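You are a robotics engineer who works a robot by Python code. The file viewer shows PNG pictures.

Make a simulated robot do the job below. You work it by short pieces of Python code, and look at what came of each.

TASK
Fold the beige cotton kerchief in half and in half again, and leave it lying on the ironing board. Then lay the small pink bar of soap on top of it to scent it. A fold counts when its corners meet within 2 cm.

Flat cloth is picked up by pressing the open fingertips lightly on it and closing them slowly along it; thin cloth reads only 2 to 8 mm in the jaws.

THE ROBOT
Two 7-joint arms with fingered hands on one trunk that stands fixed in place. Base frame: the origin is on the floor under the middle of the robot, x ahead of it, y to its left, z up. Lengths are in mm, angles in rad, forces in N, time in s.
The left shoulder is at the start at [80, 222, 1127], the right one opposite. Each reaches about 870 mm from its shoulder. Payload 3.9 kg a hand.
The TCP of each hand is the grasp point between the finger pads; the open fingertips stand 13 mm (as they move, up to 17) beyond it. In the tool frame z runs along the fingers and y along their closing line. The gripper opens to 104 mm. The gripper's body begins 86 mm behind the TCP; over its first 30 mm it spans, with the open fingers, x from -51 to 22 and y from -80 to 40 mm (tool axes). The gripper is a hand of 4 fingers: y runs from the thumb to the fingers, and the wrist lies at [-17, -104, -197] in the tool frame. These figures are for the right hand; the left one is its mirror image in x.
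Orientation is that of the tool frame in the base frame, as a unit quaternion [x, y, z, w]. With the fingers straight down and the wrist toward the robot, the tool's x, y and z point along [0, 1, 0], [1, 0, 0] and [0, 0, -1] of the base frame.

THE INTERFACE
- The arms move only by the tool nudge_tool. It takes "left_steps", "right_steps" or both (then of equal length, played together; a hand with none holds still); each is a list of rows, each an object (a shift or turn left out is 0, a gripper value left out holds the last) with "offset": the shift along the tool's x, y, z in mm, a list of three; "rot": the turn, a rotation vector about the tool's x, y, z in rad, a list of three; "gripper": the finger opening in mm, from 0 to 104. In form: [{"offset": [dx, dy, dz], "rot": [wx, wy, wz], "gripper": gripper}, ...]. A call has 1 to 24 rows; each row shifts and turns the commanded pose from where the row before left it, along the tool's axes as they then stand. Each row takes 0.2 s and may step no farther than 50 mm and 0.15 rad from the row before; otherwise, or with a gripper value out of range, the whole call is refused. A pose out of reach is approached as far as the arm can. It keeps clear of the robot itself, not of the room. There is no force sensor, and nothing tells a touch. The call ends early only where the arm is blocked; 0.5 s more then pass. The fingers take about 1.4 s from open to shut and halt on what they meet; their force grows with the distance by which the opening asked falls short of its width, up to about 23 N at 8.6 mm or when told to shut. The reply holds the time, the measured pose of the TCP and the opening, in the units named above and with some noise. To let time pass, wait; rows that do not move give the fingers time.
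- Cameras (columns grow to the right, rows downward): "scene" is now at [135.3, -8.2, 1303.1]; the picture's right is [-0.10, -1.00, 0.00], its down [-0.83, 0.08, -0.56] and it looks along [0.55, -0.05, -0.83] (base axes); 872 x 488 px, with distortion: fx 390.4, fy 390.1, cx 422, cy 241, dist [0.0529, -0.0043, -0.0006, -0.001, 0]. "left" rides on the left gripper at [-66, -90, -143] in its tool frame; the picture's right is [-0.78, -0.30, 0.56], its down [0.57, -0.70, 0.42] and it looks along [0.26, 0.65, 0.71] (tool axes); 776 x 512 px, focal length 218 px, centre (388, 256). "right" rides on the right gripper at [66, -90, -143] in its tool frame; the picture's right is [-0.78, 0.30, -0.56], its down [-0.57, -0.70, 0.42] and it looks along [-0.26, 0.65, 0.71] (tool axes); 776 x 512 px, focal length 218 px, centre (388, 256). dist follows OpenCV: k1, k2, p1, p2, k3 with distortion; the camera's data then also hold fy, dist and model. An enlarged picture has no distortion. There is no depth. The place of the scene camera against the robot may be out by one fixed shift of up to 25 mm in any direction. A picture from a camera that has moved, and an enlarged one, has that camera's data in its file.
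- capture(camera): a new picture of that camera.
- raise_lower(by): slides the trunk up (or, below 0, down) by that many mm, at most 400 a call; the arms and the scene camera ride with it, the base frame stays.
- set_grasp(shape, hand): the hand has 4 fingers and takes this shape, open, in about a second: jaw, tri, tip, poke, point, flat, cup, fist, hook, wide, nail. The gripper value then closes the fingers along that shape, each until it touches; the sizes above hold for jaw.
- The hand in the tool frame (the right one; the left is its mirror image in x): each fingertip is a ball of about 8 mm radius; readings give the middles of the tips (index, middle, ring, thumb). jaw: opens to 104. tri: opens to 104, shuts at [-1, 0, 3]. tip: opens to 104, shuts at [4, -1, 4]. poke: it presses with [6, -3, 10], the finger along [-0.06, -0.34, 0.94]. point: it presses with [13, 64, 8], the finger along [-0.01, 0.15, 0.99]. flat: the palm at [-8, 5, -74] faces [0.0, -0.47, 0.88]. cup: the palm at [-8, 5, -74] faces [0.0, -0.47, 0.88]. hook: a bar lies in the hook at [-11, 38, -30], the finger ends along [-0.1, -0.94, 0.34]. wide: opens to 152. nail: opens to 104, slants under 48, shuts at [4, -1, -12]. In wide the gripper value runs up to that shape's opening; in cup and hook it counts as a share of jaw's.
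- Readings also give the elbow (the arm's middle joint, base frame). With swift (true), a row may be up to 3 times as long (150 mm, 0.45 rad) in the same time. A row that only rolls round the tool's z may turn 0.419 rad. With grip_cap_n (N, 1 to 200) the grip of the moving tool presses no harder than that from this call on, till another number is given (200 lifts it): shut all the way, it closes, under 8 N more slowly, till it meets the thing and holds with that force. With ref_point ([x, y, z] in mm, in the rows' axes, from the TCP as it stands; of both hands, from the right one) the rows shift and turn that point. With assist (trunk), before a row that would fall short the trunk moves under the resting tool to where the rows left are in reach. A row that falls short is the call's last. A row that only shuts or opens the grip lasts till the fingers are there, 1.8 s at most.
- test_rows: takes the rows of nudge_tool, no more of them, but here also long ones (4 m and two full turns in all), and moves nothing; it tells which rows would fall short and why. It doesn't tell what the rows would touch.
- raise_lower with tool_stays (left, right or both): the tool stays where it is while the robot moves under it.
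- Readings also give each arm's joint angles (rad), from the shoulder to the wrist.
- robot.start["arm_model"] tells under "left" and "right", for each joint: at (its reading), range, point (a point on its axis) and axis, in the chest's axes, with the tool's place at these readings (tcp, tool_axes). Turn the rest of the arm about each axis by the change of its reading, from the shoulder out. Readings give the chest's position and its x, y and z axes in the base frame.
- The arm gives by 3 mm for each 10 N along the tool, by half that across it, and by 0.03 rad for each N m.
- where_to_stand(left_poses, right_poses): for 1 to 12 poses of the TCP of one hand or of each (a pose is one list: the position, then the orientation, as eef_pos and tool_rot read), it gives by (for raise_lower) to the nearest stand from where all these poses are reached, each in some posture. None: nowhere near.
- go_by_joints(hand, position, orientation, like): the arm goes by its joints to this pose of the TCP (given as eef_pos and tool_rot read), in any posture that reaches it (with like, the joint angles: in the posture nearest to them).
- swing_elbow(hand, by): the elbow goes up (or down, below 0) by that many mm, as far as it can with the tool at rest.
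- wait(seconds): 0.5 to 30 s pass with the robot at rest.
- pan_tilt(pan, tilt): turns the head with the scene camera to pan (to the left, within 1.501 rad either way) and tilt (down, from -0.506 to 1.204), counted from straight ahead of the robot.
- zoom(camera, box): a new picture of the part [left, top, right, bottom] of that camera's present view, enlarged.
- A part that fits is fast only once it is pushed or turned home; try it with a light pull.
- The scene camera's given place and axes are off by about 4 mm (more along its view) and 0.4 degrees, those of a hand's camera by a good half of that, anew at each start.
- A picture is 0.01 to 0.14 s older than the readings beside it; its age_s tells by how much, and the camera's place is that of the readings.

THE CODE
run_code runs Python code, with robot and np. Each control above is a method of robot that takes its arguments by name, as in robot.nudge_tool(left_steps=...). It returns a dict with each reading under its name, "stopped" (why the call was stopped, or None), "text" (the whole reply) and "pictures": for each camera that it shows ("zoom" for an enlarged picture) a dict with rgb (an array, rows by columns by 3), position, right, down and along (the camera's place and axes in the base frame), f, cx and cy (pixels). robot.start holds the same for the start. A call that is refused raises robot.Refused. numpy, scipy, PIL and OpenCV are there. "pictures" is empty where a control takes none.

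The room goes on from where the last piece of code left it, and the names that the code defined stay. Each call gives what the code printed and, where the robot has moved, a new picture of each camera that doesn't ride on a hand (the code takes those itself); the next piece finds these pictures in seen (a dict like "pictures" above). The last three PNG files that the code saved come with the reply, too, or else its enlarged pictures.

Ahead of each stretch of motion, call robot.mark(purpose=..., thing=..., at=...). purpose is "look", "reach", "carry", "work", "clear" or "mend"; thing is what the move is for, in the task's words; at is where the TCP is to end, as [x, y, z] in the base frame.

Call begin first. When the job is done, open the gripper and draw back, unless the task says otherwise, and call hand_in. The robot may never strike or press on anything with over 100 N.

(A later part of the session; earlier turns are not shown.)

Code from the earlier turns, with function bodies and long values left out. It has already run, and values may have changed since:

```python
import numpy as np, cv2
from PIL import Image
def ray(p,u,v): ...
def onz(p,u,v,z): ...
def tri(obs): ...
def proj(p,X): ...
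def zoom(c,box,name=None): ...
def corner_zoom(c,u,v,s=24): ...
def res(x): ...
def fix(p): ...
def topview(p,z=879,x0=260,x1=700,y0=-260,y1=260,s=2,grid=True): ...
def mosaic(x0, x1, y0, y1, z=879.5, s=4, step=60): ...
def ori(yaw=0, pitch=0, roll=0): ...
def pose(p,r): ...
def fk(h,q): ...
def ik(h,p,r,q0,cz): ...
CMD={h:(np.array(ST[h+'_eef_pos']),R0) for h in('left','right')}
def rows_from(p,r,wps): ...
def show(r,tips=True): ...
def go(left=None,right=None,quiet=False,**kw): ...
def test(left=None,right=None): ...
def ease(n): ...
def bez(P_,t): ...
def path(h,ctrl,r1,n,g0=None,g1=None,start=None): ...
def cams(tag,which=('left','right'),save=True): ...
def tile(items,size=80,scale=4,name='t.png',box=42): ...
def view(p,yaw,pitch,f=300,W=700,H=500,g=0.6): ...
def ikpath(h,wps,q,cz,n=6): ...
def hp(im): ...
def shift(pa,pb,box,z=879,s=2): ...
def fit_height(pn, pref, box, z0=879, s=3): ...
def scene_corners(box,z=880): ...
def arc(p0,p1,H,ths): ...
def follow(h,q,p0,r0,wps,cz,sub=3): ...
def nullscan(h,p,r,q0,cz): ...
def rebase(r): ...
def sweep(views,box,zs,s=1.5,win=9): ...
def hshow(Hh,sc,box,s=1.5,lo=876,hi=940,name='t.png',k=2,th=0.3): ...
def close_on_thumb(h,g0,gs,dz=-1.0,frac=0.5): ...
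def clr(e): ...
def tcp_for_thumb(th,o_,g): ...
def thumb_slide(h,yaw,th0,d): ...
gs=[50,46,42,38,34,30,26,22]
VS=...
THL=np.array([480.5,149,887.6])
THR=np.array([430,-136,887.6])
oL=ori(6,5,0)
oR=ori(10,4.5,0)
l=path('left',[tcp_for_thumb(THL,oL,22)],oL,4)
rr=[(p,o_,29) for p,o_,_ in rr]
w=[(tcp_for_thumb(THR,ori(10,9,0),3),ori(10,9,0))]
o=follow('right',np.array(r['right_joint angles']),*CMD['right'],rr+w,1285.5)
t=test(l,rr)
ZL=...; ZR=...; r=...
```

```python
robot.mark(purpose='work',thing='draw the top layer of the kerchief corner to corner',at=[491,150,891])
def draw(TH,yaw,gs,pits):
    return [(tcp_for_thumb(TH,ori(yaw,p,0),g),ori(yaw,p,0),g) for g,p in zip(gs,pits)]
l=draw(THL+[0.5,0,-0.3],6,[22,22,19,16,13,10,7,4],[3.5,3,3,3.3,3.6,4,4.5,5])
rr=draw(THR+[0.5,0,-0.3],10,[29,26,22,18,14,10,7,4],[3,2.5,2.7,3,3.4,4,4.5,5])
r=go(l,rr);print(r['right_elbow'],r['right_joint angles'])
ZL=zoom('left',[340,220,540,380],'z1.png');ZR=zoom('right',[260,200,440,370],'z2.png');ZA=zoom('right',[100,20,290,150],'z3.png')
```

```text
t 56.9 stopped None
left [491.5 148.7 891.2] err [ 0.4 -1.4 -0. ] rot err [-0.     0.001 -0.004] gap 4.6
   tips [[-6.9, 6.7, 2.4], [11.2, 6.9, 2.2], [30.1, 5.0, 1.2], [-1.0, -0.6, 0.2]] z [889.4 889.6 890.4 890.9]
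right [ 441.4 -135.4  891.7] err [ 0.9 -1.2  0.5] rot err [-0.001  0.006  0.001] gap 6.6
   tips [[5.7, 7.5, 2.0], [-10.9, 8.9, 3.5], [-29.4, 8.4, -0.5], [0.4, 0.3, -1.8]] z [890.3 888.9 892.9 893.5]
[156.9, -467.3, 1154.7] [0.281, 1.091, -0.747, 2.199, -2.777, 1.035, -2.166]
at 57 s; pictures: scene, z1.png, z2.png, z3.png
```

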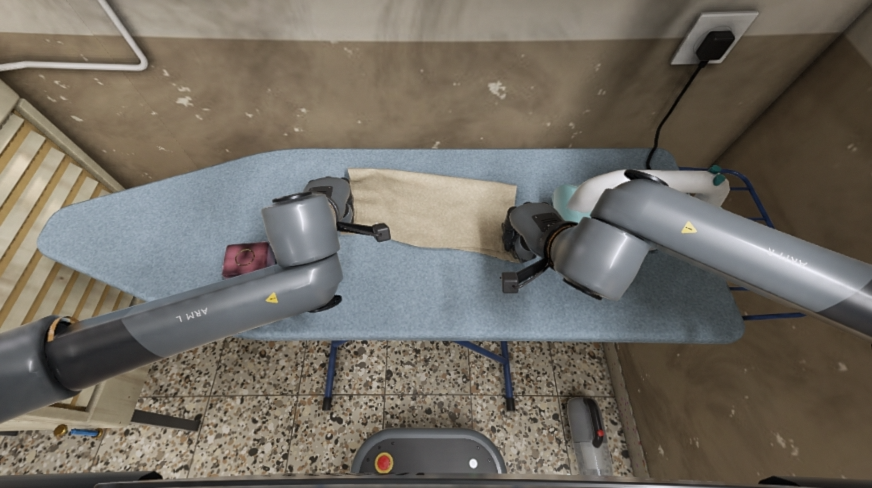

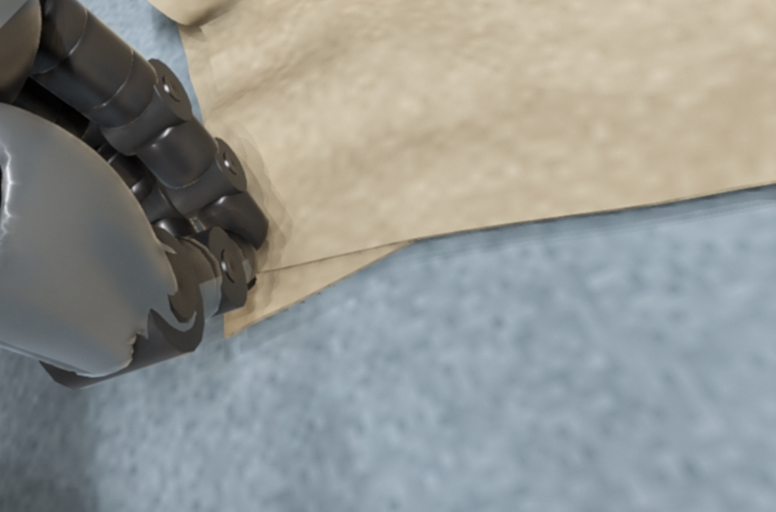

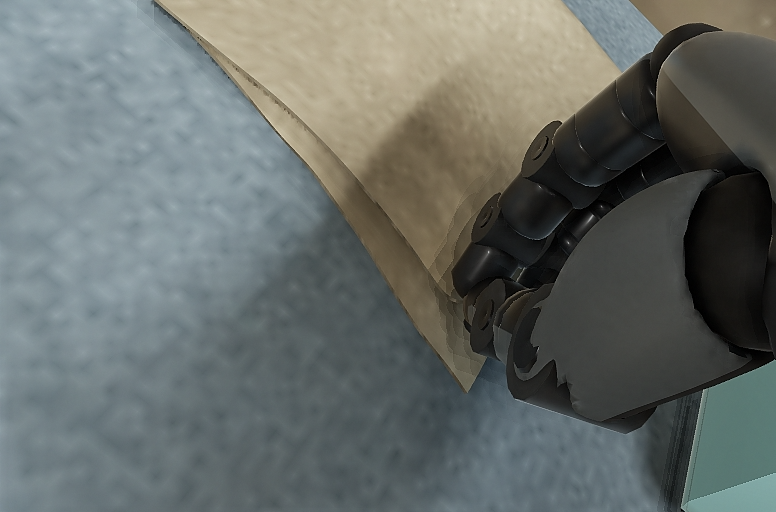

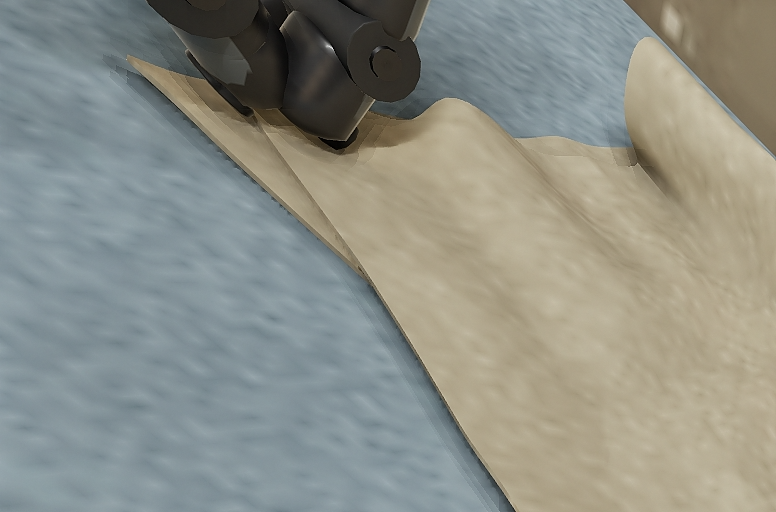

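```python
Image.fromarray(np.hstack([topview(ZL,882,440,540,90,190,5),topview(ZR,882,395,495,-170,-70,5)])).save('t.png')
VS=fix(zoom('scene',[280,110,580,310]))
Image.fromarray(topview(VS,882,400,680,-170,200,2.5)).save('top.png')
ZB_=zoom('left',[600,0,776,240],'z1.png')
```

```text
at 57 s; pictures: t.png, top.png, z1.png
```

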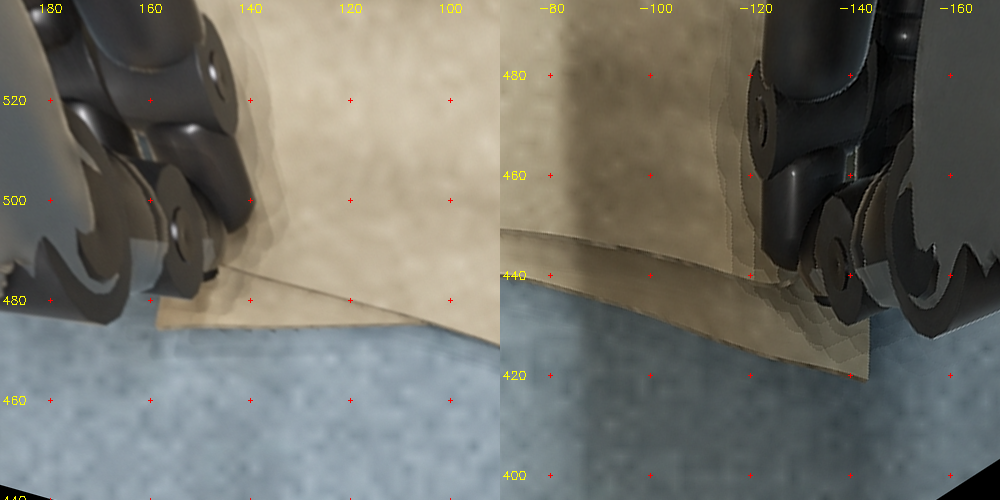

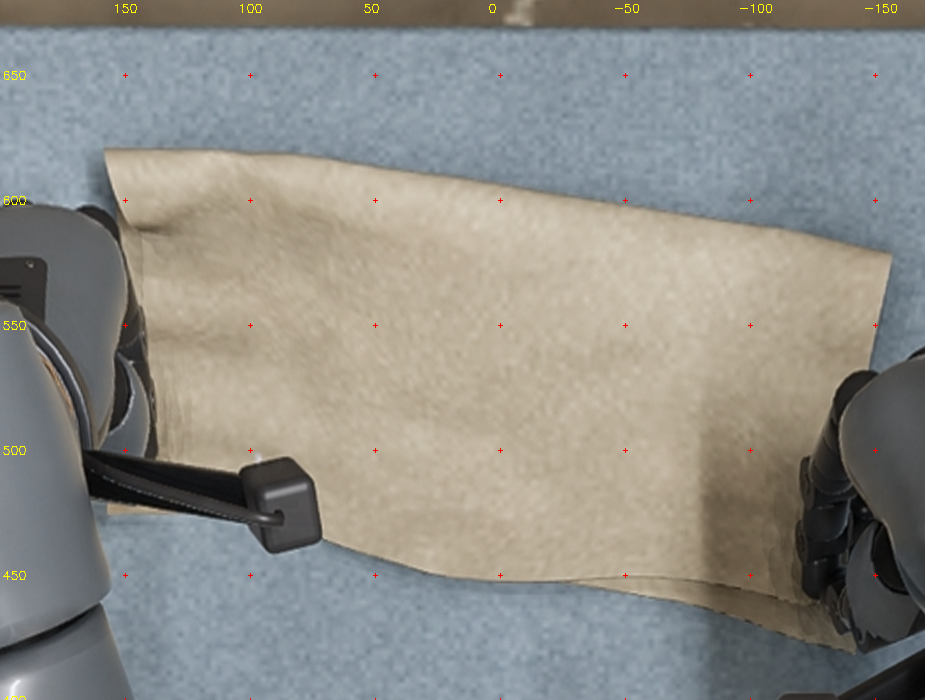

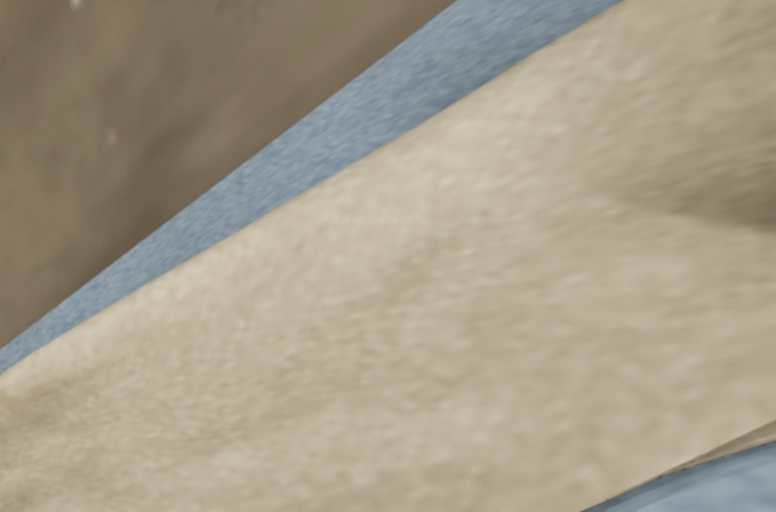

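```python
robot.mark(purpose='clear',thing='open corners of the kerchief',at=[496,150,908])
l=[(CMD['left'][0]+d,ori(6,4,0),g) for d,g in zip(np.array([[0,0,4],[1,0,10],[3,0,15],[5,0,17]]),[4,4,14,24])]
rr=[(CMD['right'][0]+d,ori(10,p,0),g) for d,g,p in zip(np.array([[0,0,4],[1,0,10],[3,0,15],[5,1,17]]),[4,4,14,26],[5,4.5,4,3.5])]
r=go(l,rr);print(r['right_elbow'],r['right_joint angles'])
ZL=zoom('left',[340,220,540,380]);ZR=zoom('right',[260,200,440,370]);ZA=zoom('right',[100,20,290,150],'z3.png')
Image.fromarray(np.hstack([topview(ZL,882,440,540,90,190,5),topview(ZR,882,395,495,-170,-70,5)])).save('t.png')
VS=fix(zoom('scene',[280,110,580,310]))
Image.fromarray(topview(VS,882,400,680,-170,200,2.5)).save('top.png')
```

```text
t 58.3 stopped None
left [496.8 149.  908.1] err [ 0.7 -1.1 -0.1] rot err [-0.002 -0.003 -0.004] gap 22.1
   tips [[-9.2, 20.4, 3.8], [10.5, 18.5, 3.8], [31.7, 19.8, 0.1], [-0.4, -21.3, 3.7]] z [905.8 905.6 909.4 902.9]
right [ 446.9 -134.8  907.8] err [ 1.4 -1.6 -0.4] rot err [ 0.003 -0.001  0.001] gap 22.5
   tips [[9.0, 20.9, 3.6], [-11.5, 20.3, 4.3], [-31.0, 21.1, -0.2], [0.1, -20.8, 3.7]] z [905.5 904.7 909.2 902.8]
[163.8, -465.3, 1157.4] [0.323, 1.1, -0.73, 2.201, -2.704, 1.07, -2.189]
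at 58 s; pictures: scene, z3.png, t.png, top.png
```

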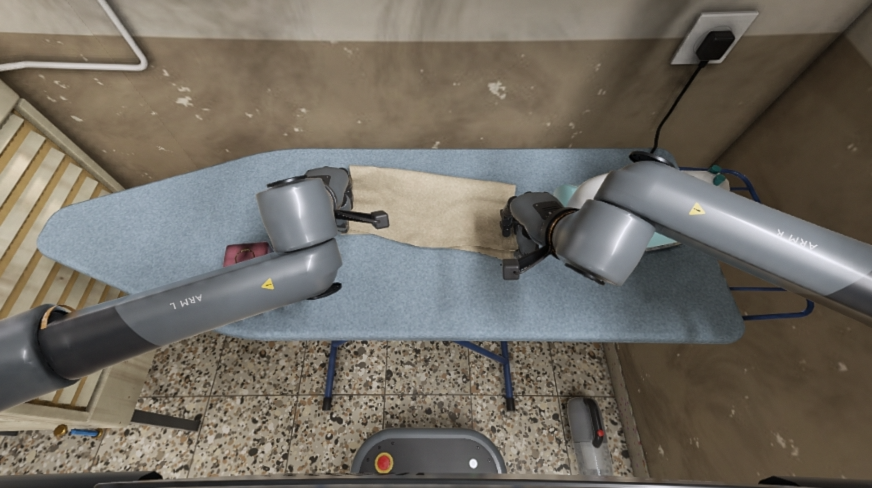

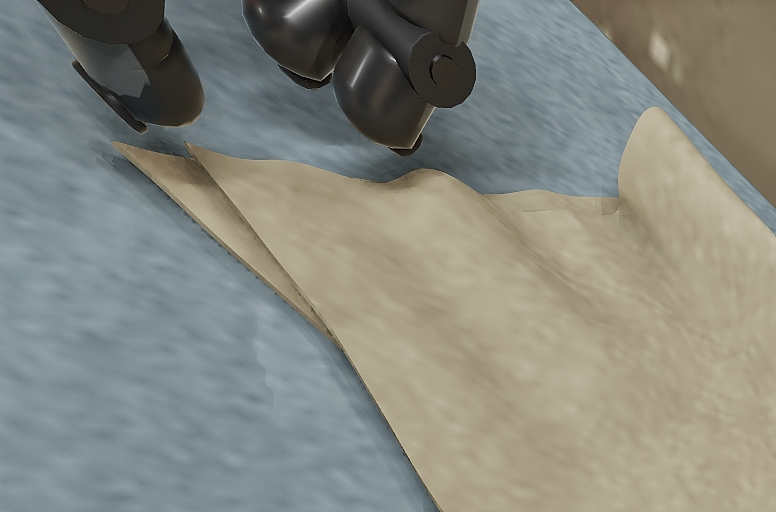

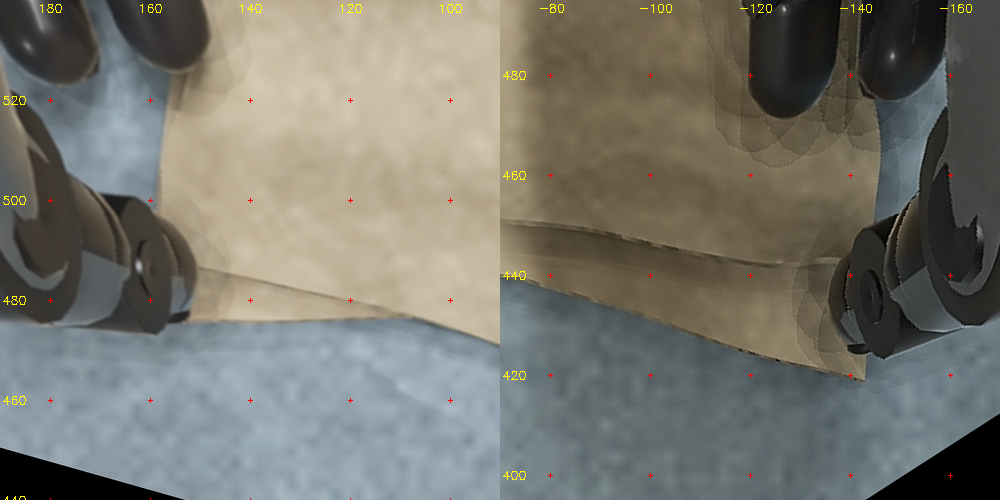

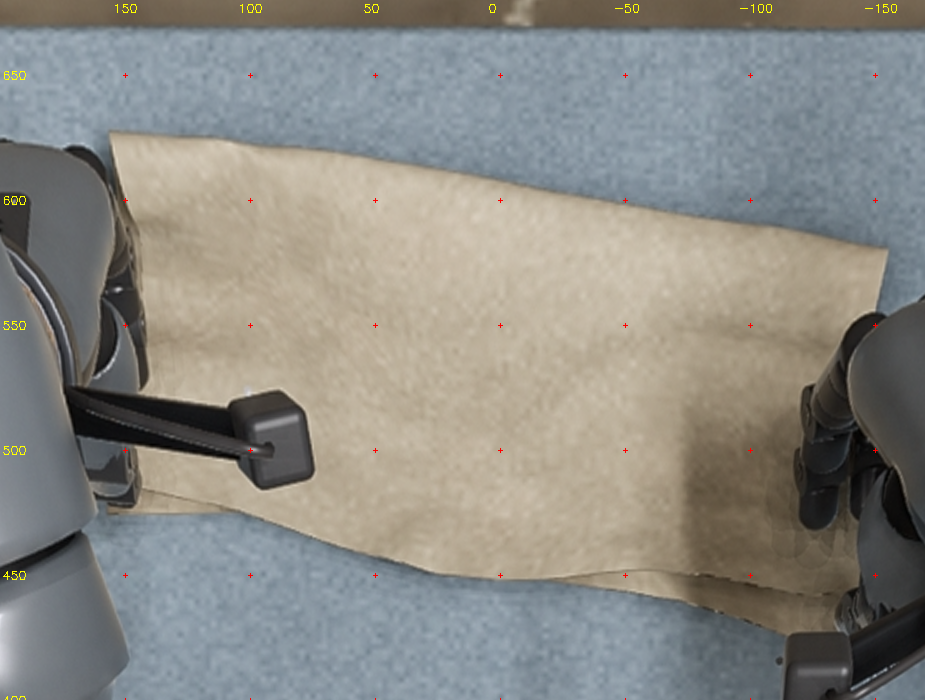

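```python
robot.mark(purpose='mend',thing='draw the top layer of the kerchief corner to corner',at=[492,152,891])
THL=np.array([478.8,151,887.4]);THR=np.array([425,-134,887.4])
oL=ori(4,3.2,0);oR=ori(8,2.7,0)
l=[(p,o_,20) for p,o_,_ in path('left',[tcp_for_thumb(THL+[0,0,8],oL,20),tcp_for_thumb(THL,oL,20)],oL,4)]
rr=[(p,o_,30) for p,o_,_ in path('right',[tcp_for_thumb(THR+[0,0,8],oR,30),tcp_for_thumb(THR,oR,30)],oR,4)]
l+=draw(THL,4,[20,20,20,20,16,12,12],[3.2,3.2,3.2,3.2,3.4,3.8,3.8])
rr+=draw(THR,8,[30,26,22,18,14,11,11],[2.5,2.6,2.8,3,3.4,3.8,3.8])
o=follow('right',np.array(r['right_joint angles']),*CMD['right'],rr,1285.5);print([(a[2].round().tolist(),round(clr(a[2]))) for a in o[::3]],o[-1][0].round(2))
t=test(l,rr);print(t)
if 'every row' in t and min(clr(a[2]) for a in o)>74:
    r=go(l,rr);print(r['right_elbow'],r['right_joint angles'])
    ZL=zoom('left',[340,220,540,380]);ZR=zoom('right',[260,200,440,370],'z2.png');ZA=zoom('right',[100,20,290,150],'z3.png')
    Image.fromarray(np.hstack([topview(ZL,882,440,540,90,190,5),topview(ZR,882,395,495,-170,-70,5)])).save('t.png')
```

```text
[([167.0, -465.0, 1153.0], 85), ([168.0, -458.0, 1143.0], 95), ([166.0, -460.0, 1144.0], 94), ([160.0, -462.0, 1145.0], 93)] [ 0.29  1.07 -0.75  2.2  -2.78  1.09 -2.14]
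every row is in reach
left fingertips at the last pose, as now bent (base frame): [[514.0, 144.0, 889.0], [512.0, 164.0, 889.0], [511.0, 184.0, 893.0], [473.0, 150.0, 887.0]]
right fingertips at the last pose, as now bent (base frame): [[458.0, -121.0, 888.0], [460.0, -140.0, 888.0], [464.0, -160.0, 892.0], [418.0, -135.0, 887.0]]
t 61.0 stopped None
left [493.8 151.4 890.5] err [ 0.8 -0.6 -0.9] rot err [-0.002 -0.002  0.001] gap 11.5
   tips [[-8.0, 10.1, 1.8], [11.2, 10.0, 2.7], [29.6, 10.2, 0.5], [-1.4, -2.0, -0.9]] z [889.4 888.5 890.6 891.3]
right [ 439.9 -132.7  892.4] err [ 1.3 -0.6  1.1] rot err [-0.    -0.    -0.006] gap 10.5
   tips [[7.9, 10.6, 3.9], [-11.5, 11.1, 3.0], [-29.8, 9.4, 0.1], [1.7, -4.2, 0.1]] z [889.2 890.1 892.9 892. ]
[160.3, -463.7, 1145.7] [0.295, 1.07, -0.752, 2.201, -2.784, 1.094, -2.133]
at 61 s; pictures: scene, z2.png, z3.png, t.png
```

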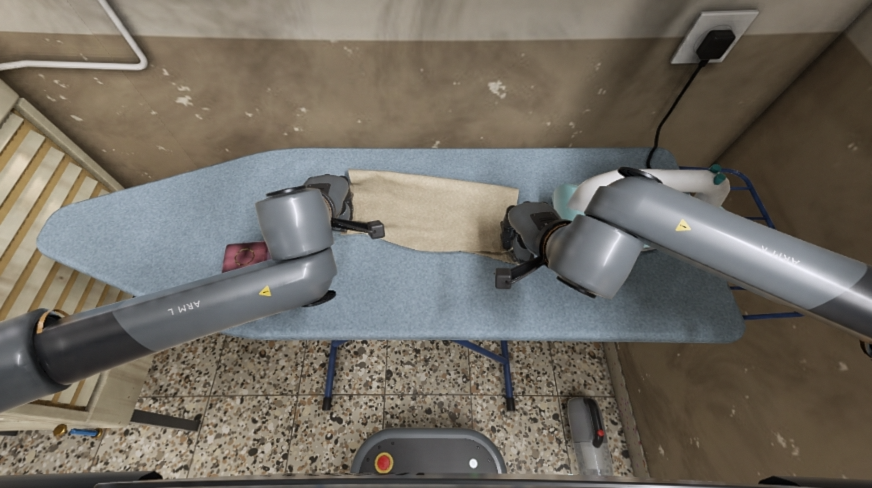

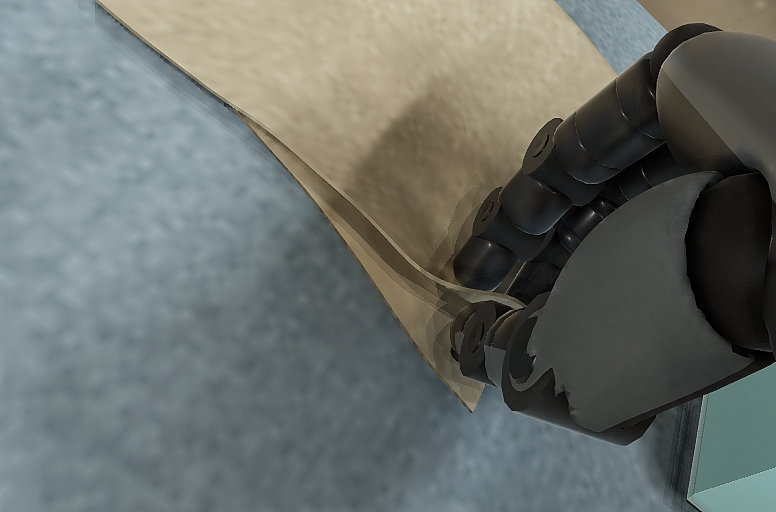

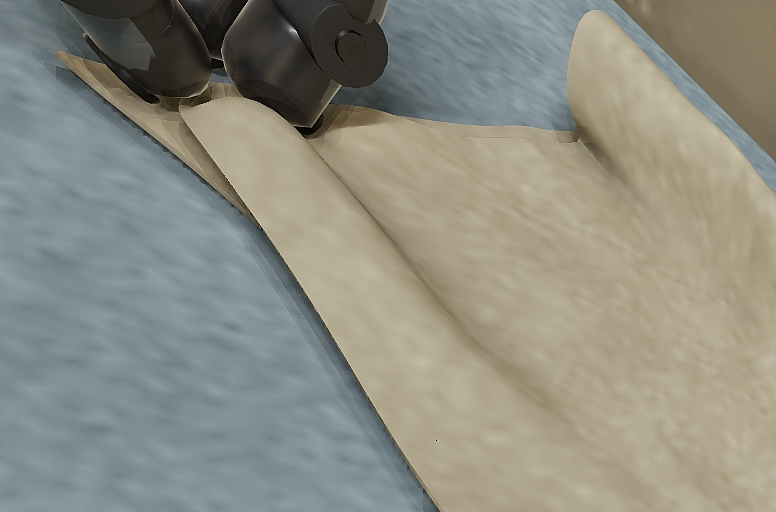

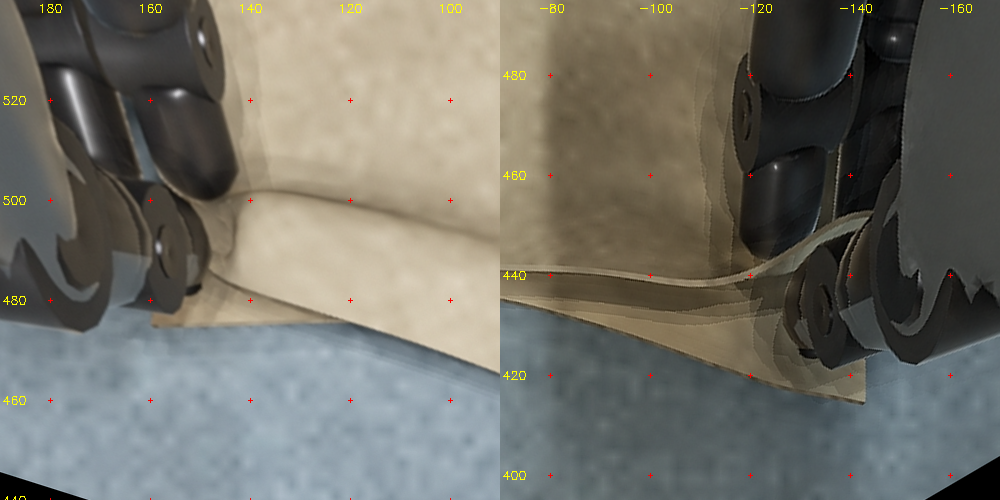

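```python
robot.mark(purpose='mend',thing='upper right corner of the kerchief',at=[440,-133,925])
p,o_=CMD['right']
rr=[(p+[-1.5,0,-0.3],o_,6),(p+[-2.5,0,-0.3],o_,0),(p+[-2.5,0,-0.3],o_,0),(p+[-2.5,0,-0.3],o_,0)]
rr+=[(p+d,ori(8,pt,0),0) for d,pt in zip(np.array([[-2.5,0,4],[-2.5,0,11],[-2.5,0,19],[-3,0,25],[-4,0,28]]),[3.5,3,2,1,0])]
o=follow('right',np.array(r['right_joint angles']),*CMD['right'],rr,1285.5);print([(a[2].round().tolist(),round(clr(a[2]))) for a in o[::2]],o[-1][0].round(2))
if min(clr(a[2]) for a in o)>74:
    r=go(None,rr,grip_cap_n=10);print(r['right_elbow'],r['right_joint angles'])
    ZR=zoom('right',[260,200,460,380],'z2.png');ZB_=zoom('left',[600,0,776,240],'z1.png');VS=fix(zoom('scene',[420,160,570,290],'z3.png'))
```

```text
[([160.0, -463.0, 1145.0], 93), ([160.0, -463.0, 1146.0], 92), ([161.0, -464.0, 1147.0], 91), ([167.0, -465.0, 1154.0], 84), ([172.0, -465.0, 1158.0], 80)] [ 0.35  1.1  -0.71  2.23 -2.63  1.18 -2.18]
t 63.6 stopped None
left [494.9 151.9 892. ] err [ 1.9 -0.1  0.6] rot err [-0.002 -0.005  0.001] gap 8.6
   tips [[-7.6, 10.7, 3.5], [11.2, 10.9, 3.5], [30.1, 6.2, 0.3], [-1.3, -7.9, 1.8]] z [889.3 889.3 892.1 889.6]
right [ 434.9 -130.8  916.5] err [ 0.3  1.3 -2.8] rot err [ 0.003  0.    -0.008] gap 5.6
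   tips [[8.3, 10.1, 2.8], [-11.2, 7.8, 3.1], [-30.1, 6.3, -0.4], [0.7, -4.3, 1.2]] z [913.7 913.4 916.8 915.3]
[174.2, -463.9, 1156.8] [0.354, 1.094, -0.719, 2.229, -2.635, 1.18, -2.169]
at 64 s; pictures: scene, z2.png, z1.png, z3.png
```

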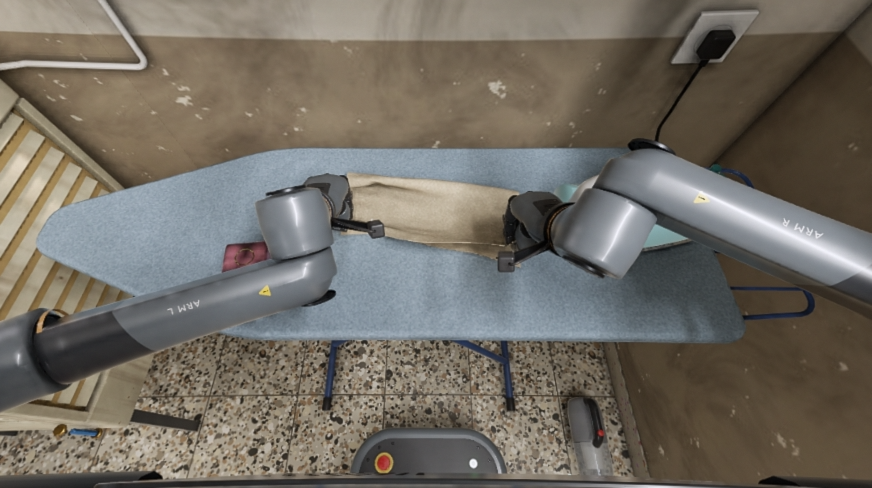

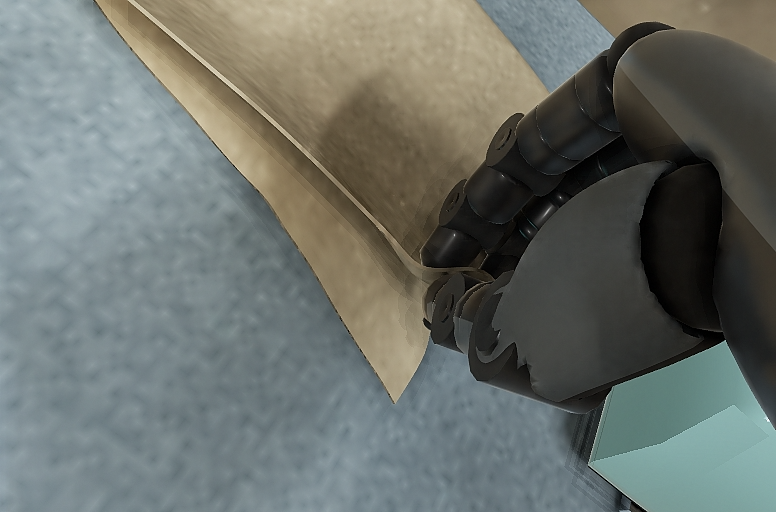

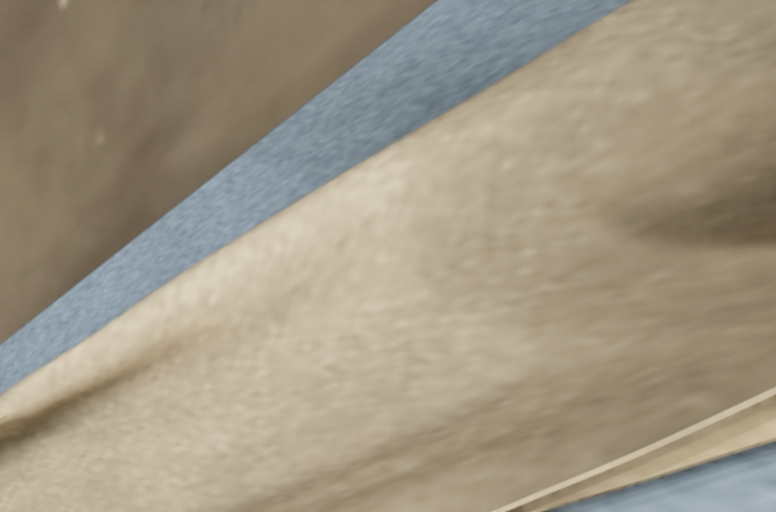

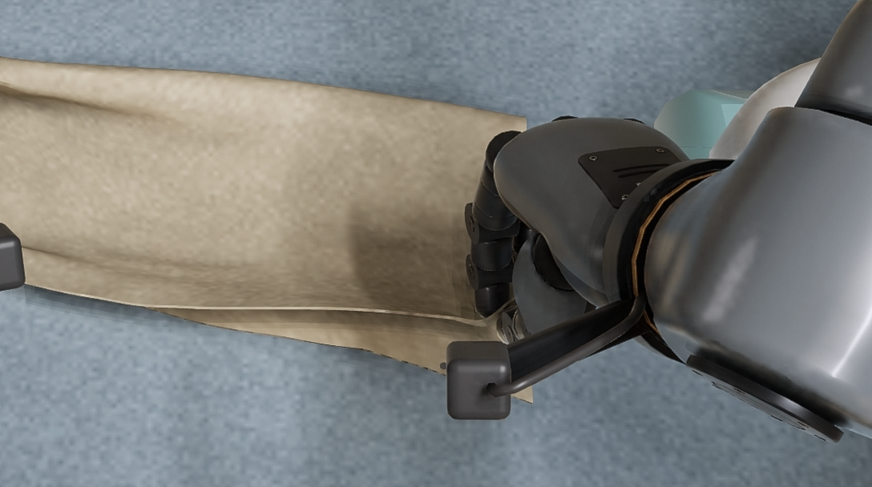

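```python
print('BR',onz(ZR,395,404,880).round(1),onz(VS,533,404,880).round(1))
print('edge at pinch',onz(ZR,450,268,918).round(1))
VS=fix(zoom('scene',[280,110,580,310]))
Image.fromarray(topview(VS,882,400,680,-170,200,2.5)).save('top.png')
ZA=zoom('right',[100,20,300,160],'z3.png');ZL=zoom('left',[340,190,540,380],'z1.png')
```

```text
BR [ 411.8 -145.5  880. ] [ 409.8 -143.3  880. ]
edge at pinch [ 437.6 -126.5  918. ]
at 64 s; pictures: top.png, z3.png, z1.png
```

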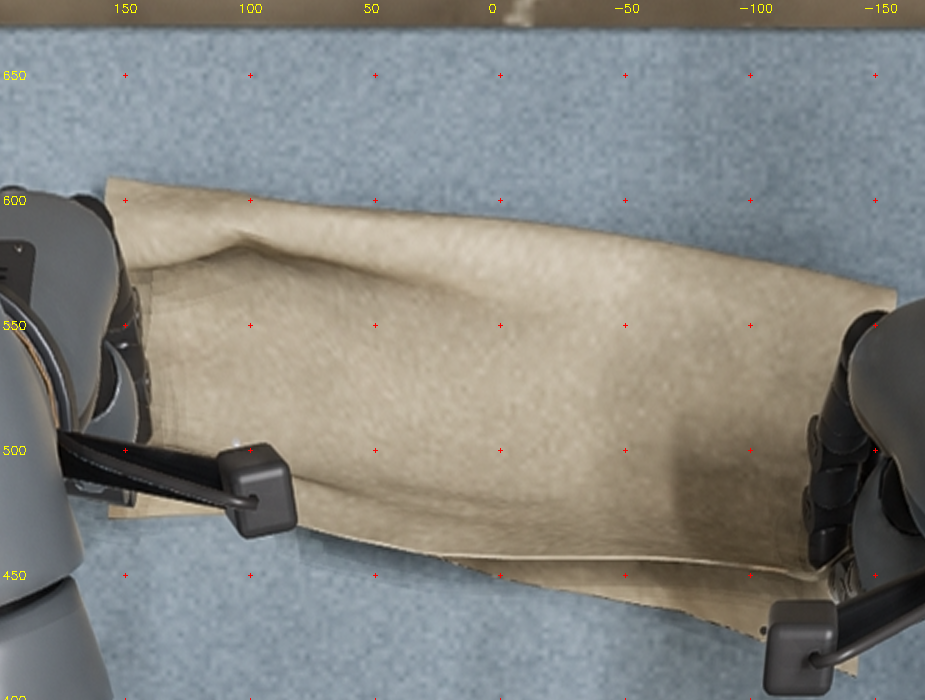

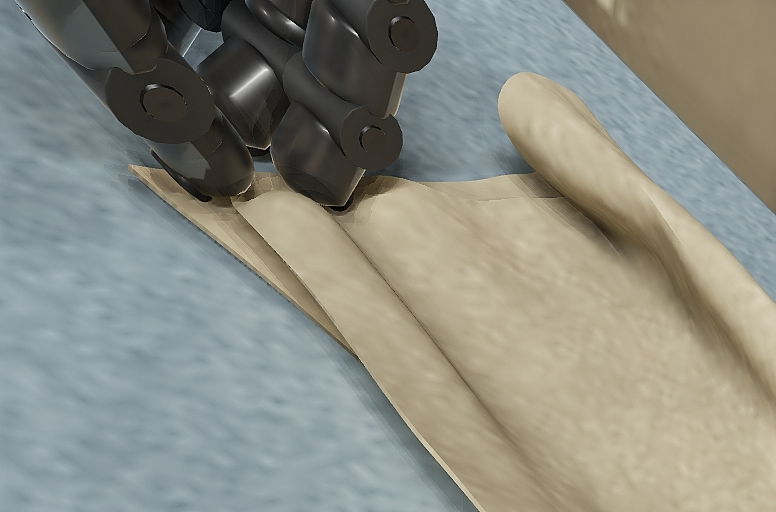

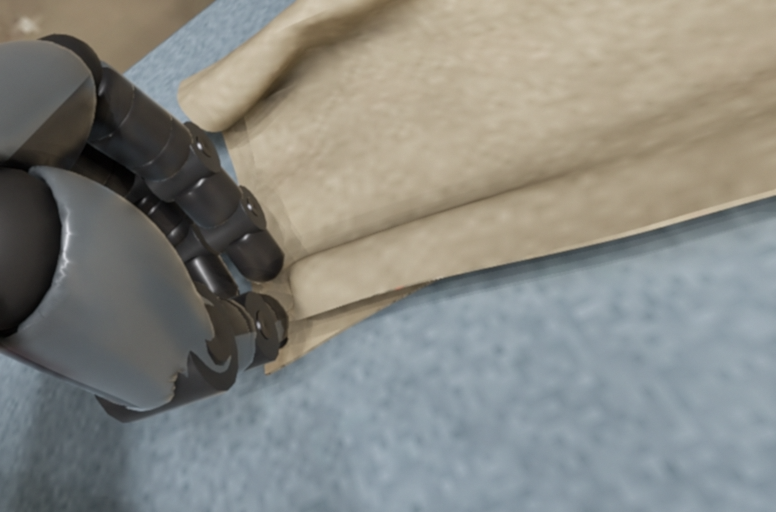

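```python
def tcp_for_fingers(f,o_,g): return np.array(f,float)-o_.apply([0,(7.5+g/2),4.0])
robot.mark(purpose='work',thing='lay the upper right corner of the kerchief on the lower',at=[423,-132,897])
rr=path('right',[[427,-132,910],[423,-132,897]],ori(10,0,0),5)
f=np.array([432.5,-130.5,893.5])
rr+=[(tcp_for_fingers(f+[dx,0,dz],ori(10,pt,0),g),ori(10,pt,0),g) for dx,dz,pt,g in[(0,0,-1,8),(-1,0,-3,18),(-2,0,-5,28),(-2,1,-6,36),(-2,6,-6,40),(0,16,-5,40)]]
pl,ol=CMD['left'];fl=pl+ol.apply([0,7.5+6,4.0])
l=[(pl,ol,None)]*5+[(tcp_for_fingers(fl+[0,0,dz],ori(4,pt,0),g),ori(4,pt,0),g) for dz,pt,g in[(0,-2,12),(0,-6,18),(0,-8,26),(0,-8,32),(6,-6,32),(16,-3,32)]]
o=follow('right',np.array(r['right_joint angles']),*CMD['right'],rr,1285.5);print([(a[2].round().tolist(),round(clr(a[2]))) for a in o[::2]],o[-1][0].round(2))
t=test(l,rr);print(t)
if 'every row' in t and min(clr(a[2]) for a in o)>74:
    r=go(l,rr);print(r['right_elbow'],r['right_joint angles'])
    ZL=zoom('left',[340,220,540,380]);ZR=zoom('right',[260,200,440,370]);ZA=zoom('right',[100,20,300,160],'z3.png')
    Image.fromarray(np.hstack([topview(ZL,882,440,540,90,190,5),topview(ZR,882,385,485,-170,-70,5)])).save('t.png')
    VS=fix(zoom('scene',[280,110,580,310]))
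    Image.fromarray(topview(VS,882,380,660,-170,200,2.5)).save('top.png')
```

```text
[([171.0, -466.0, 1159.0], 79), ([167.0, -467.0, 1157.0], 81), ([164.0, -467.0, 1155.0], 83), ([167.0, -467.0, 1157.0], 81), ([169.0, -468.0, 1160.0], 78), ([168.0, -471.0, 1167.0], 71)] [ 0.35  1.14 -0.73  2.26 -2.54  1.19 -2.22]
every row is in reach
left fingertips at the last pose, as now bent (base frame): [[495.0, 143.0, 906.0], [494.0, 162.0, 906.0], [489.0, 181.0, 909.0], [476.0, 149.0, 908.0]]
right fingertips at the last pose, as now bent (base frame): [[414.0, -126.0, 912.0], [416.0, -145.0, 912.0], [417.0, -164.0, 915.0], [402.0, -135.0, 915.0]]
at 64 s; pictures: scene
```

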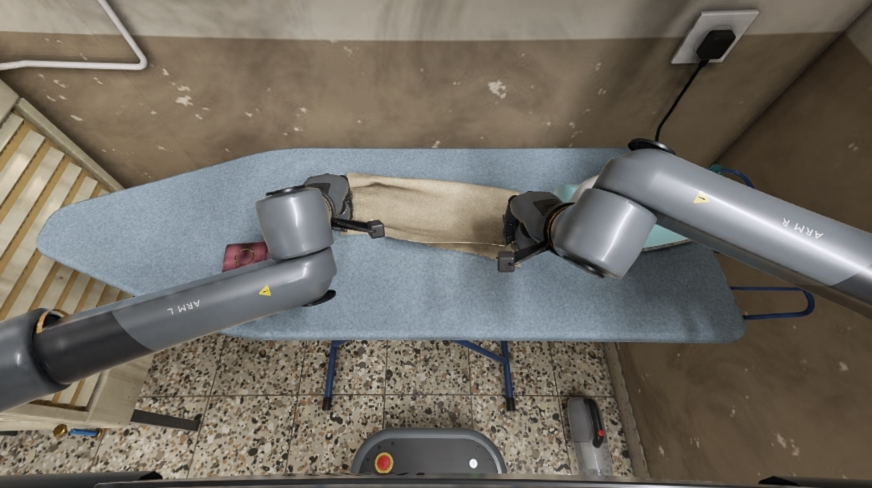

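```python
robot.mark(purpose='work',thing='lay the upper right corner of the kerchief on the lower',at=[423,-132,897])
r=robot.swing_elbow(hand='right',by=-35);print(r['right_elbow'],r['right_joint angles'],r['right_eef_pos'],r['stopped'])
o=follow('right',np.array(r['right_joint angles']),*CMD['right'],rr,1285.5);print([(a[2].round().tolist(),round(clr(a[2]))) for a in o[::2]],o[-1][0].round(2))
t=test(l,rr);print(t)
if 'every row' in t and min(clr(a[2]) for a in o)>78:
    r=go(l,rr);print(r['right_elbow'],r['right_joint angles'])
    ZL=zoom('left',[340,220,540,380]);ZR=zoom('right',[260,200,440,370]);ZA=zoom('right',[100,20,300,160],'z3.png')
    Image.fromarray(np.hstack([topview(ZL,882,440,540,90,190,5),topview(ZR,882,385,485,-170,-70,5)])).save('t.png')
    VS=fix(zoom('scene',[280,110,580,310]))
    Image.fromarray(topview(VS,882,380,660,-170,200,2.5)).save('top.png')
```

```text
[147.6, -451.8, 1124.1] [0.206, 0.984, -0.565, 2.229, -2.674, 1.225, -2.309] [434.4, -130.4, 916.5] None
[([145.0, -454.0, 1124.0], 114), ([139.0, -455.0, 1123.0], 115), ([135.0, -455.0, 1122.0], 116), ([139.0, -455.0, 1124.0], 114), ([142.0, -456.0, 1126.0], 112), ([142.0, -460.0, 1131.0], 107)] [ 0.19  1.03 -0.57  2.26 -2.58  1.25 -2.35]
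every row is in reach
left fingertips at the last pose, as now bent (base frame): [[495.0, 143.0, 906.0], [494.0, 162.0, 906.0], [489.0, 181.0, 909.0], [476.0, 149.0, 908.0]]
right fingertips at the last pose, as now bent (base frame): [[414.0, -126.0, 912.0], [416.0, -145.0, 912.0], [417.0, -164.0, 915.0], [402.0, -135.0, 915.0]]
t 67.5 stopped None
left [484.9 151.5 908.2] err [ 1.4  0.2 -1.3] rot err [-0.002 -0.003  0.002] gap 32.8
   tips [[-8.8, 24.4, 3.6], [11.3, 23.9, 3.1], [31.1, 24.5, 0.3], [0.0, -25.0, 2.9]] z [903.4 903.9 906.6 906.5]
right [ 405.6 -136.   916.7] err [-0.3 -0.8  0.8] rot err [ 0.002  0.001 -0.003] gap 38.8
   tips [[9.0, 28.8, 3.7], [-11.1, 27.9, 4.0], [-31.7, 27.6, -0.1], [0.0, -28.1, 2.6]] z [910.5 910.2 914.3 916.6]
[143.4, -459.6, 1133.1] [0.194, 1.03, -0.567, 2.257, -2.578, 1.253, -2.346]
at 68 s; pictures: scene, z3.png, t.png, top.png
```

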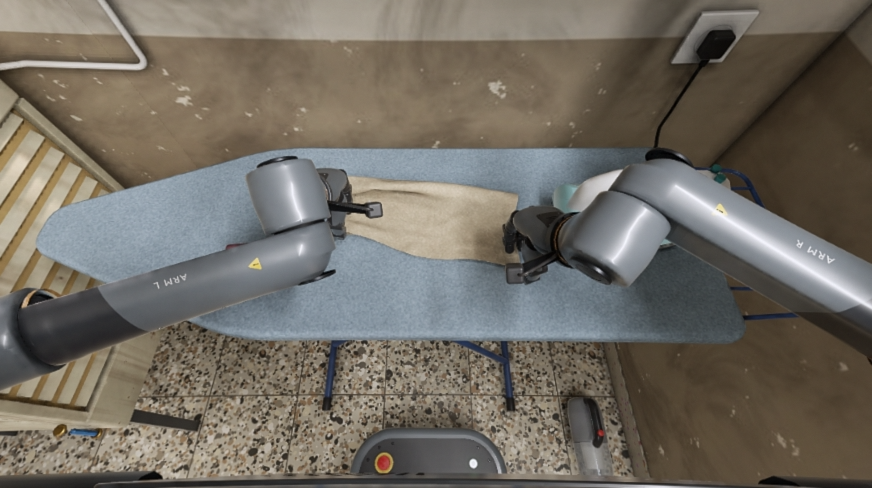

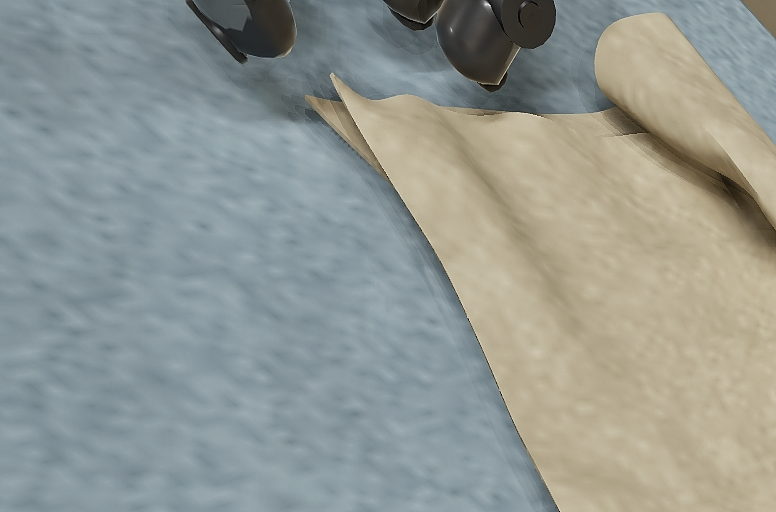

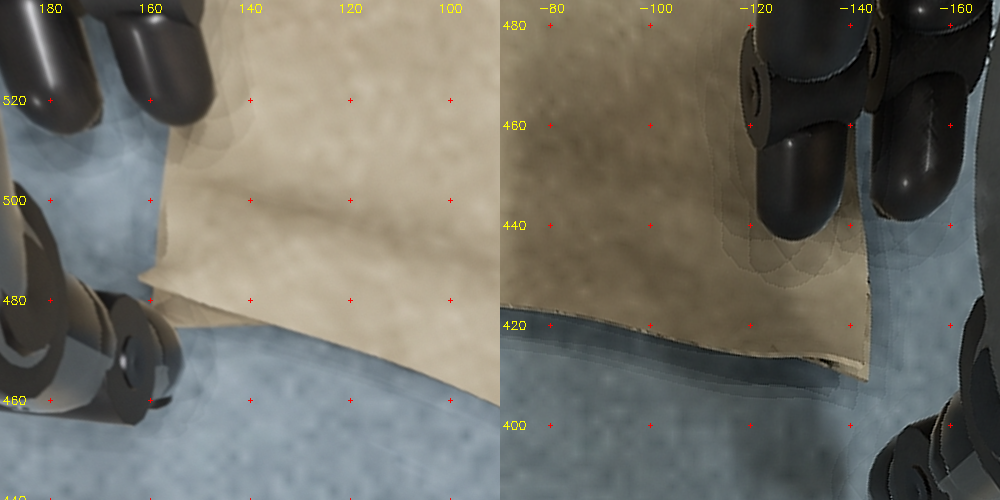

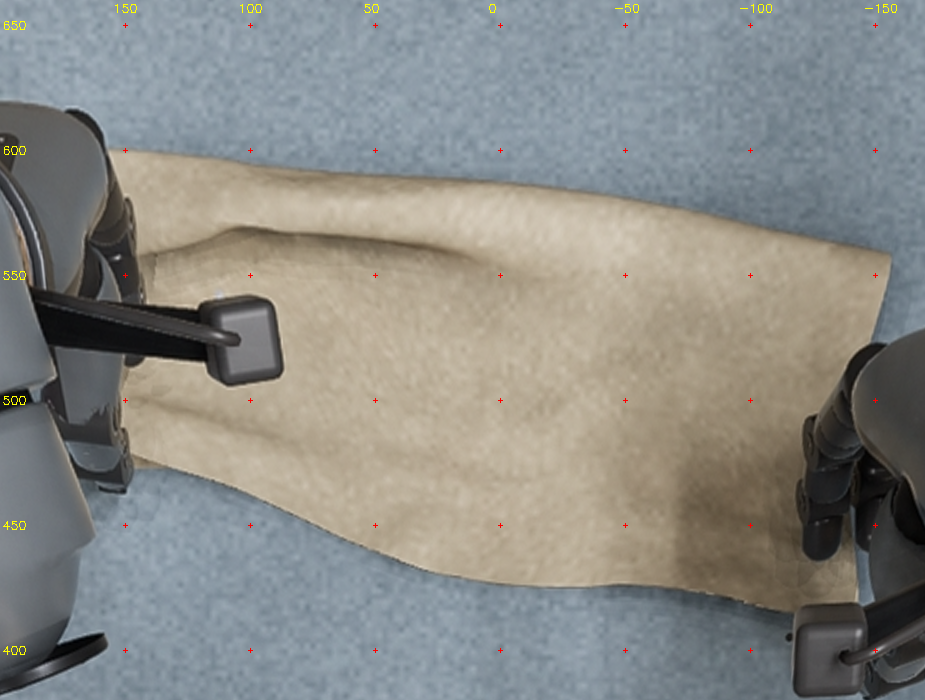

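```python
l=path('left',[[485,152,965],[505,40,985],[510,2,935]],ori(-102,0,0),20,32,60)
gs=[32]*6+list(np.linspace(36,60,7))+[60]*7
l=[(p,o_,g) for (p,o_,_),g in zip(l,gs)]
for park,a in[([350,-240,950],(10,-10,0)),([345,-235,945],(15,-15,0)),([355,-240,950],(20,-12,5))]:
    rr=path('right',[[400,-150,950],park],ori(*a),12)
    rr=rr+[rr[-1]]*8
    o=follow('right',np.array(r['right_joint angles']),*CMD['right'],rr[:12],1285.5);print(park,a,[(x[2].round().tolist(),round(clr(x[2]))) for x in o[3::4]],o[-1][0].round(2),round(o[-1][1],1))
w=l+[([510,2,891],ori(-102)),([522,57,1036],ori(-102)),([495,-78,898],ori(-102,-20))]
o=follow('left',np.array(r['left_joint angles']),*CMD['left'],w,1285.5);print([(x[2].round().tolist(),x[0].round(2).tolist(),round(x[1])) for x in o[-4:]])
```

```text
[350, -240, 950] (10, -10, 0) [([137.0, -471.0, 1148.0], 90), ([103.0, -500.0, 1203.0], 35), ([74.0, -513.0, 1277.0], 0)] [-0.22  1.57 -0.17  2.37 -2.16  0.93 -2.4 ] 0.0
[345, -235, 945] (15, -15, 0) [([141.0, -470.0, 1148.0], 90), ([113.0, -497.0, 1197.0], 41), ([84.0, -512.0, 1257.0], 0)] [-0.11  1.5  -0.26  2.32 -2.08  1.02 -2.57] 0.0
[355, -240, 950] (20, -12, 5) [([136.0, -474.0, 1153.0], 85), ([102.0, -503.0, 1212.0], 26), ([75.0, -513.0, 1280.0], 0)] [-0.22  1.58 -0.19  2.25 -1.9   0.82 -2.76] 0.0
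[([316.0, 361.0, 1183.0], [0.95, 0.75, -1.09, 1.71, 1.64, -1.06, -0.83], 0), ([312.0, 351.0, 1166.0], [0.91, 0.7, -1.13, 1.63, 1.61, -1.01, -0.9], 0), ([306.0, 400.0, 1231.0], [1.02, 0.94, -0.94, 1.82, 1.83, -1.22, -0.83], 0), ([355.0, 254.0, 1186.0], [1.14, 0.4, -1.34, 1.53, 1.33, -1.16, -0.48], 0)]
at 68 s; pictures: none, as the robot has not moved
```

```python
for park,a in[([350,-150,935],(10,-12,0)),([345,-160,935],(10,-15,-8)),([340,-170,935],(12,-20,-10)),([350,-185,935],(12,-15,-15)),([335,-150,935],(15,-20,0))]:
    rr=path('right',[[385,-140,935],park],ori(*a),8)
    o=follow('right',np.array(r['right_joint angles']),*CMD['right'],rr,1285.5);print(park,a,[(x[2].round().tolist(),round(clr(x[2]))) for x in o[3::4]],o[-1][0].round(2),round(o[-1][1],1))
```

```text
[350, -150, 935] (10, -12, 0) [([138.0, -468.0, 1143.0], 95), ([125.0, -478.0, 1156.0], 82)] [ 0.13  1.14 -0.5   2.38 -2.43  1.34 -2.33] 0.0
[345, -160, 935] (10, -15, -8) [([150.0, -462.0, 1139.0], 99), ([146.0, -469.0, 1149.0], 89)] [ 0.22  1.09 -0.58  2.38 -2.49  1.52 -2.36] 0.0
[340, -170, 935] (12, -20, -10) [([157.0, -460.0, 1140.0], 98), ([155.0, -469.0, 1153.0], 85)] [ 0.27  1.1  -0.59  2.35 -2.41  1.57 -2.43] 0.0
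[350, -185, 935] (12, -15, -15) [([155.0, -462.0, 1141.0], 97), ([150.0, -475.0, 1162.0], 76)] [ 0.25  1.14 -0.6   2.39 -2.53  1.55 -2.43] 0.0
[335, -150, 935] (15, -20, 0) [([147.0, -466.0, 1144.0], 94), ([141.0, -474.0, 1155.0], 83)] [ 0.2   1.12 -0.54  2.32 -2.29  1.42 -2.44] 0.0
at 68 s; pictures: none, as the robot has not moved
```

```python
robot.mark(purpose='reach',thing='middle of the once-folded kerchief',at=[510,2,935])
rr=path('right',[[385,-140,937],[348,-158,936]],ori(10,-14,-8),10);rr=rr+[rr[-1]]*10
t=test(l,rr);print(t)
if 'every row' in t:
    r=go(l,rr);print(r['right_elbow'],r['left_elbow'],r['left_joint angles'])
    C16=cams('16')
    VS=fix(zoom('scene',[280,110,580,310]))
    Image.fromarray(topview(VS,882,380,660,-170,200,2.5)).save('top.png')
```

```text
every row is in reach
left fingertips at the last pose, as now bent (base frame): [[497.0, -20.0, 931.0], [516.0, -24.0, 932.0], [537.0, -29.0, 936.0], [516.0, 26.0, 932.0]]
right fingertips at the last pose, as now bent (base frame): [[372.0, -145.0, 924.0], [376.0, -165.0, 927.0], [381.0, -184.0, 933.0], [321.0, -163.0, 940.0]]
t 71.9 stopped None
left [509.6   1.3 935. ] err [-0.4 -0.7  0. ] rot err [0.    0.002 0.001] gap 58.4
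   tips [[-10.4, 37.0, 4.5], [10.7, 37.0, 3.7], [33.7, 37.1, 0.4], [0.8, -38.5, 3.6]] z [930.5 931.3 934.5 931.4]
right [ 349.  -155.8  936.6] err [1.  2.2 0.6] rot err [ 0.001 -0.    -0.007] gap 39.1
   tips [[9.0, 28.8, 3.7], [-11.1, 27.9, 4.0], [-31.7, 27.6, -0.1], [0.0, -28.1, 2.6]] z [924.9 927.5 934.3 940.9]
[143.5, -467.7, 1150.2] [318.1, 362.8, 1191.7] [0.967, 0.754, -1.114, 1.714, 1.653, -1.042, -0.831]
at 72 s; pictures: scene, left_16.png, right_16.png, top.png
```

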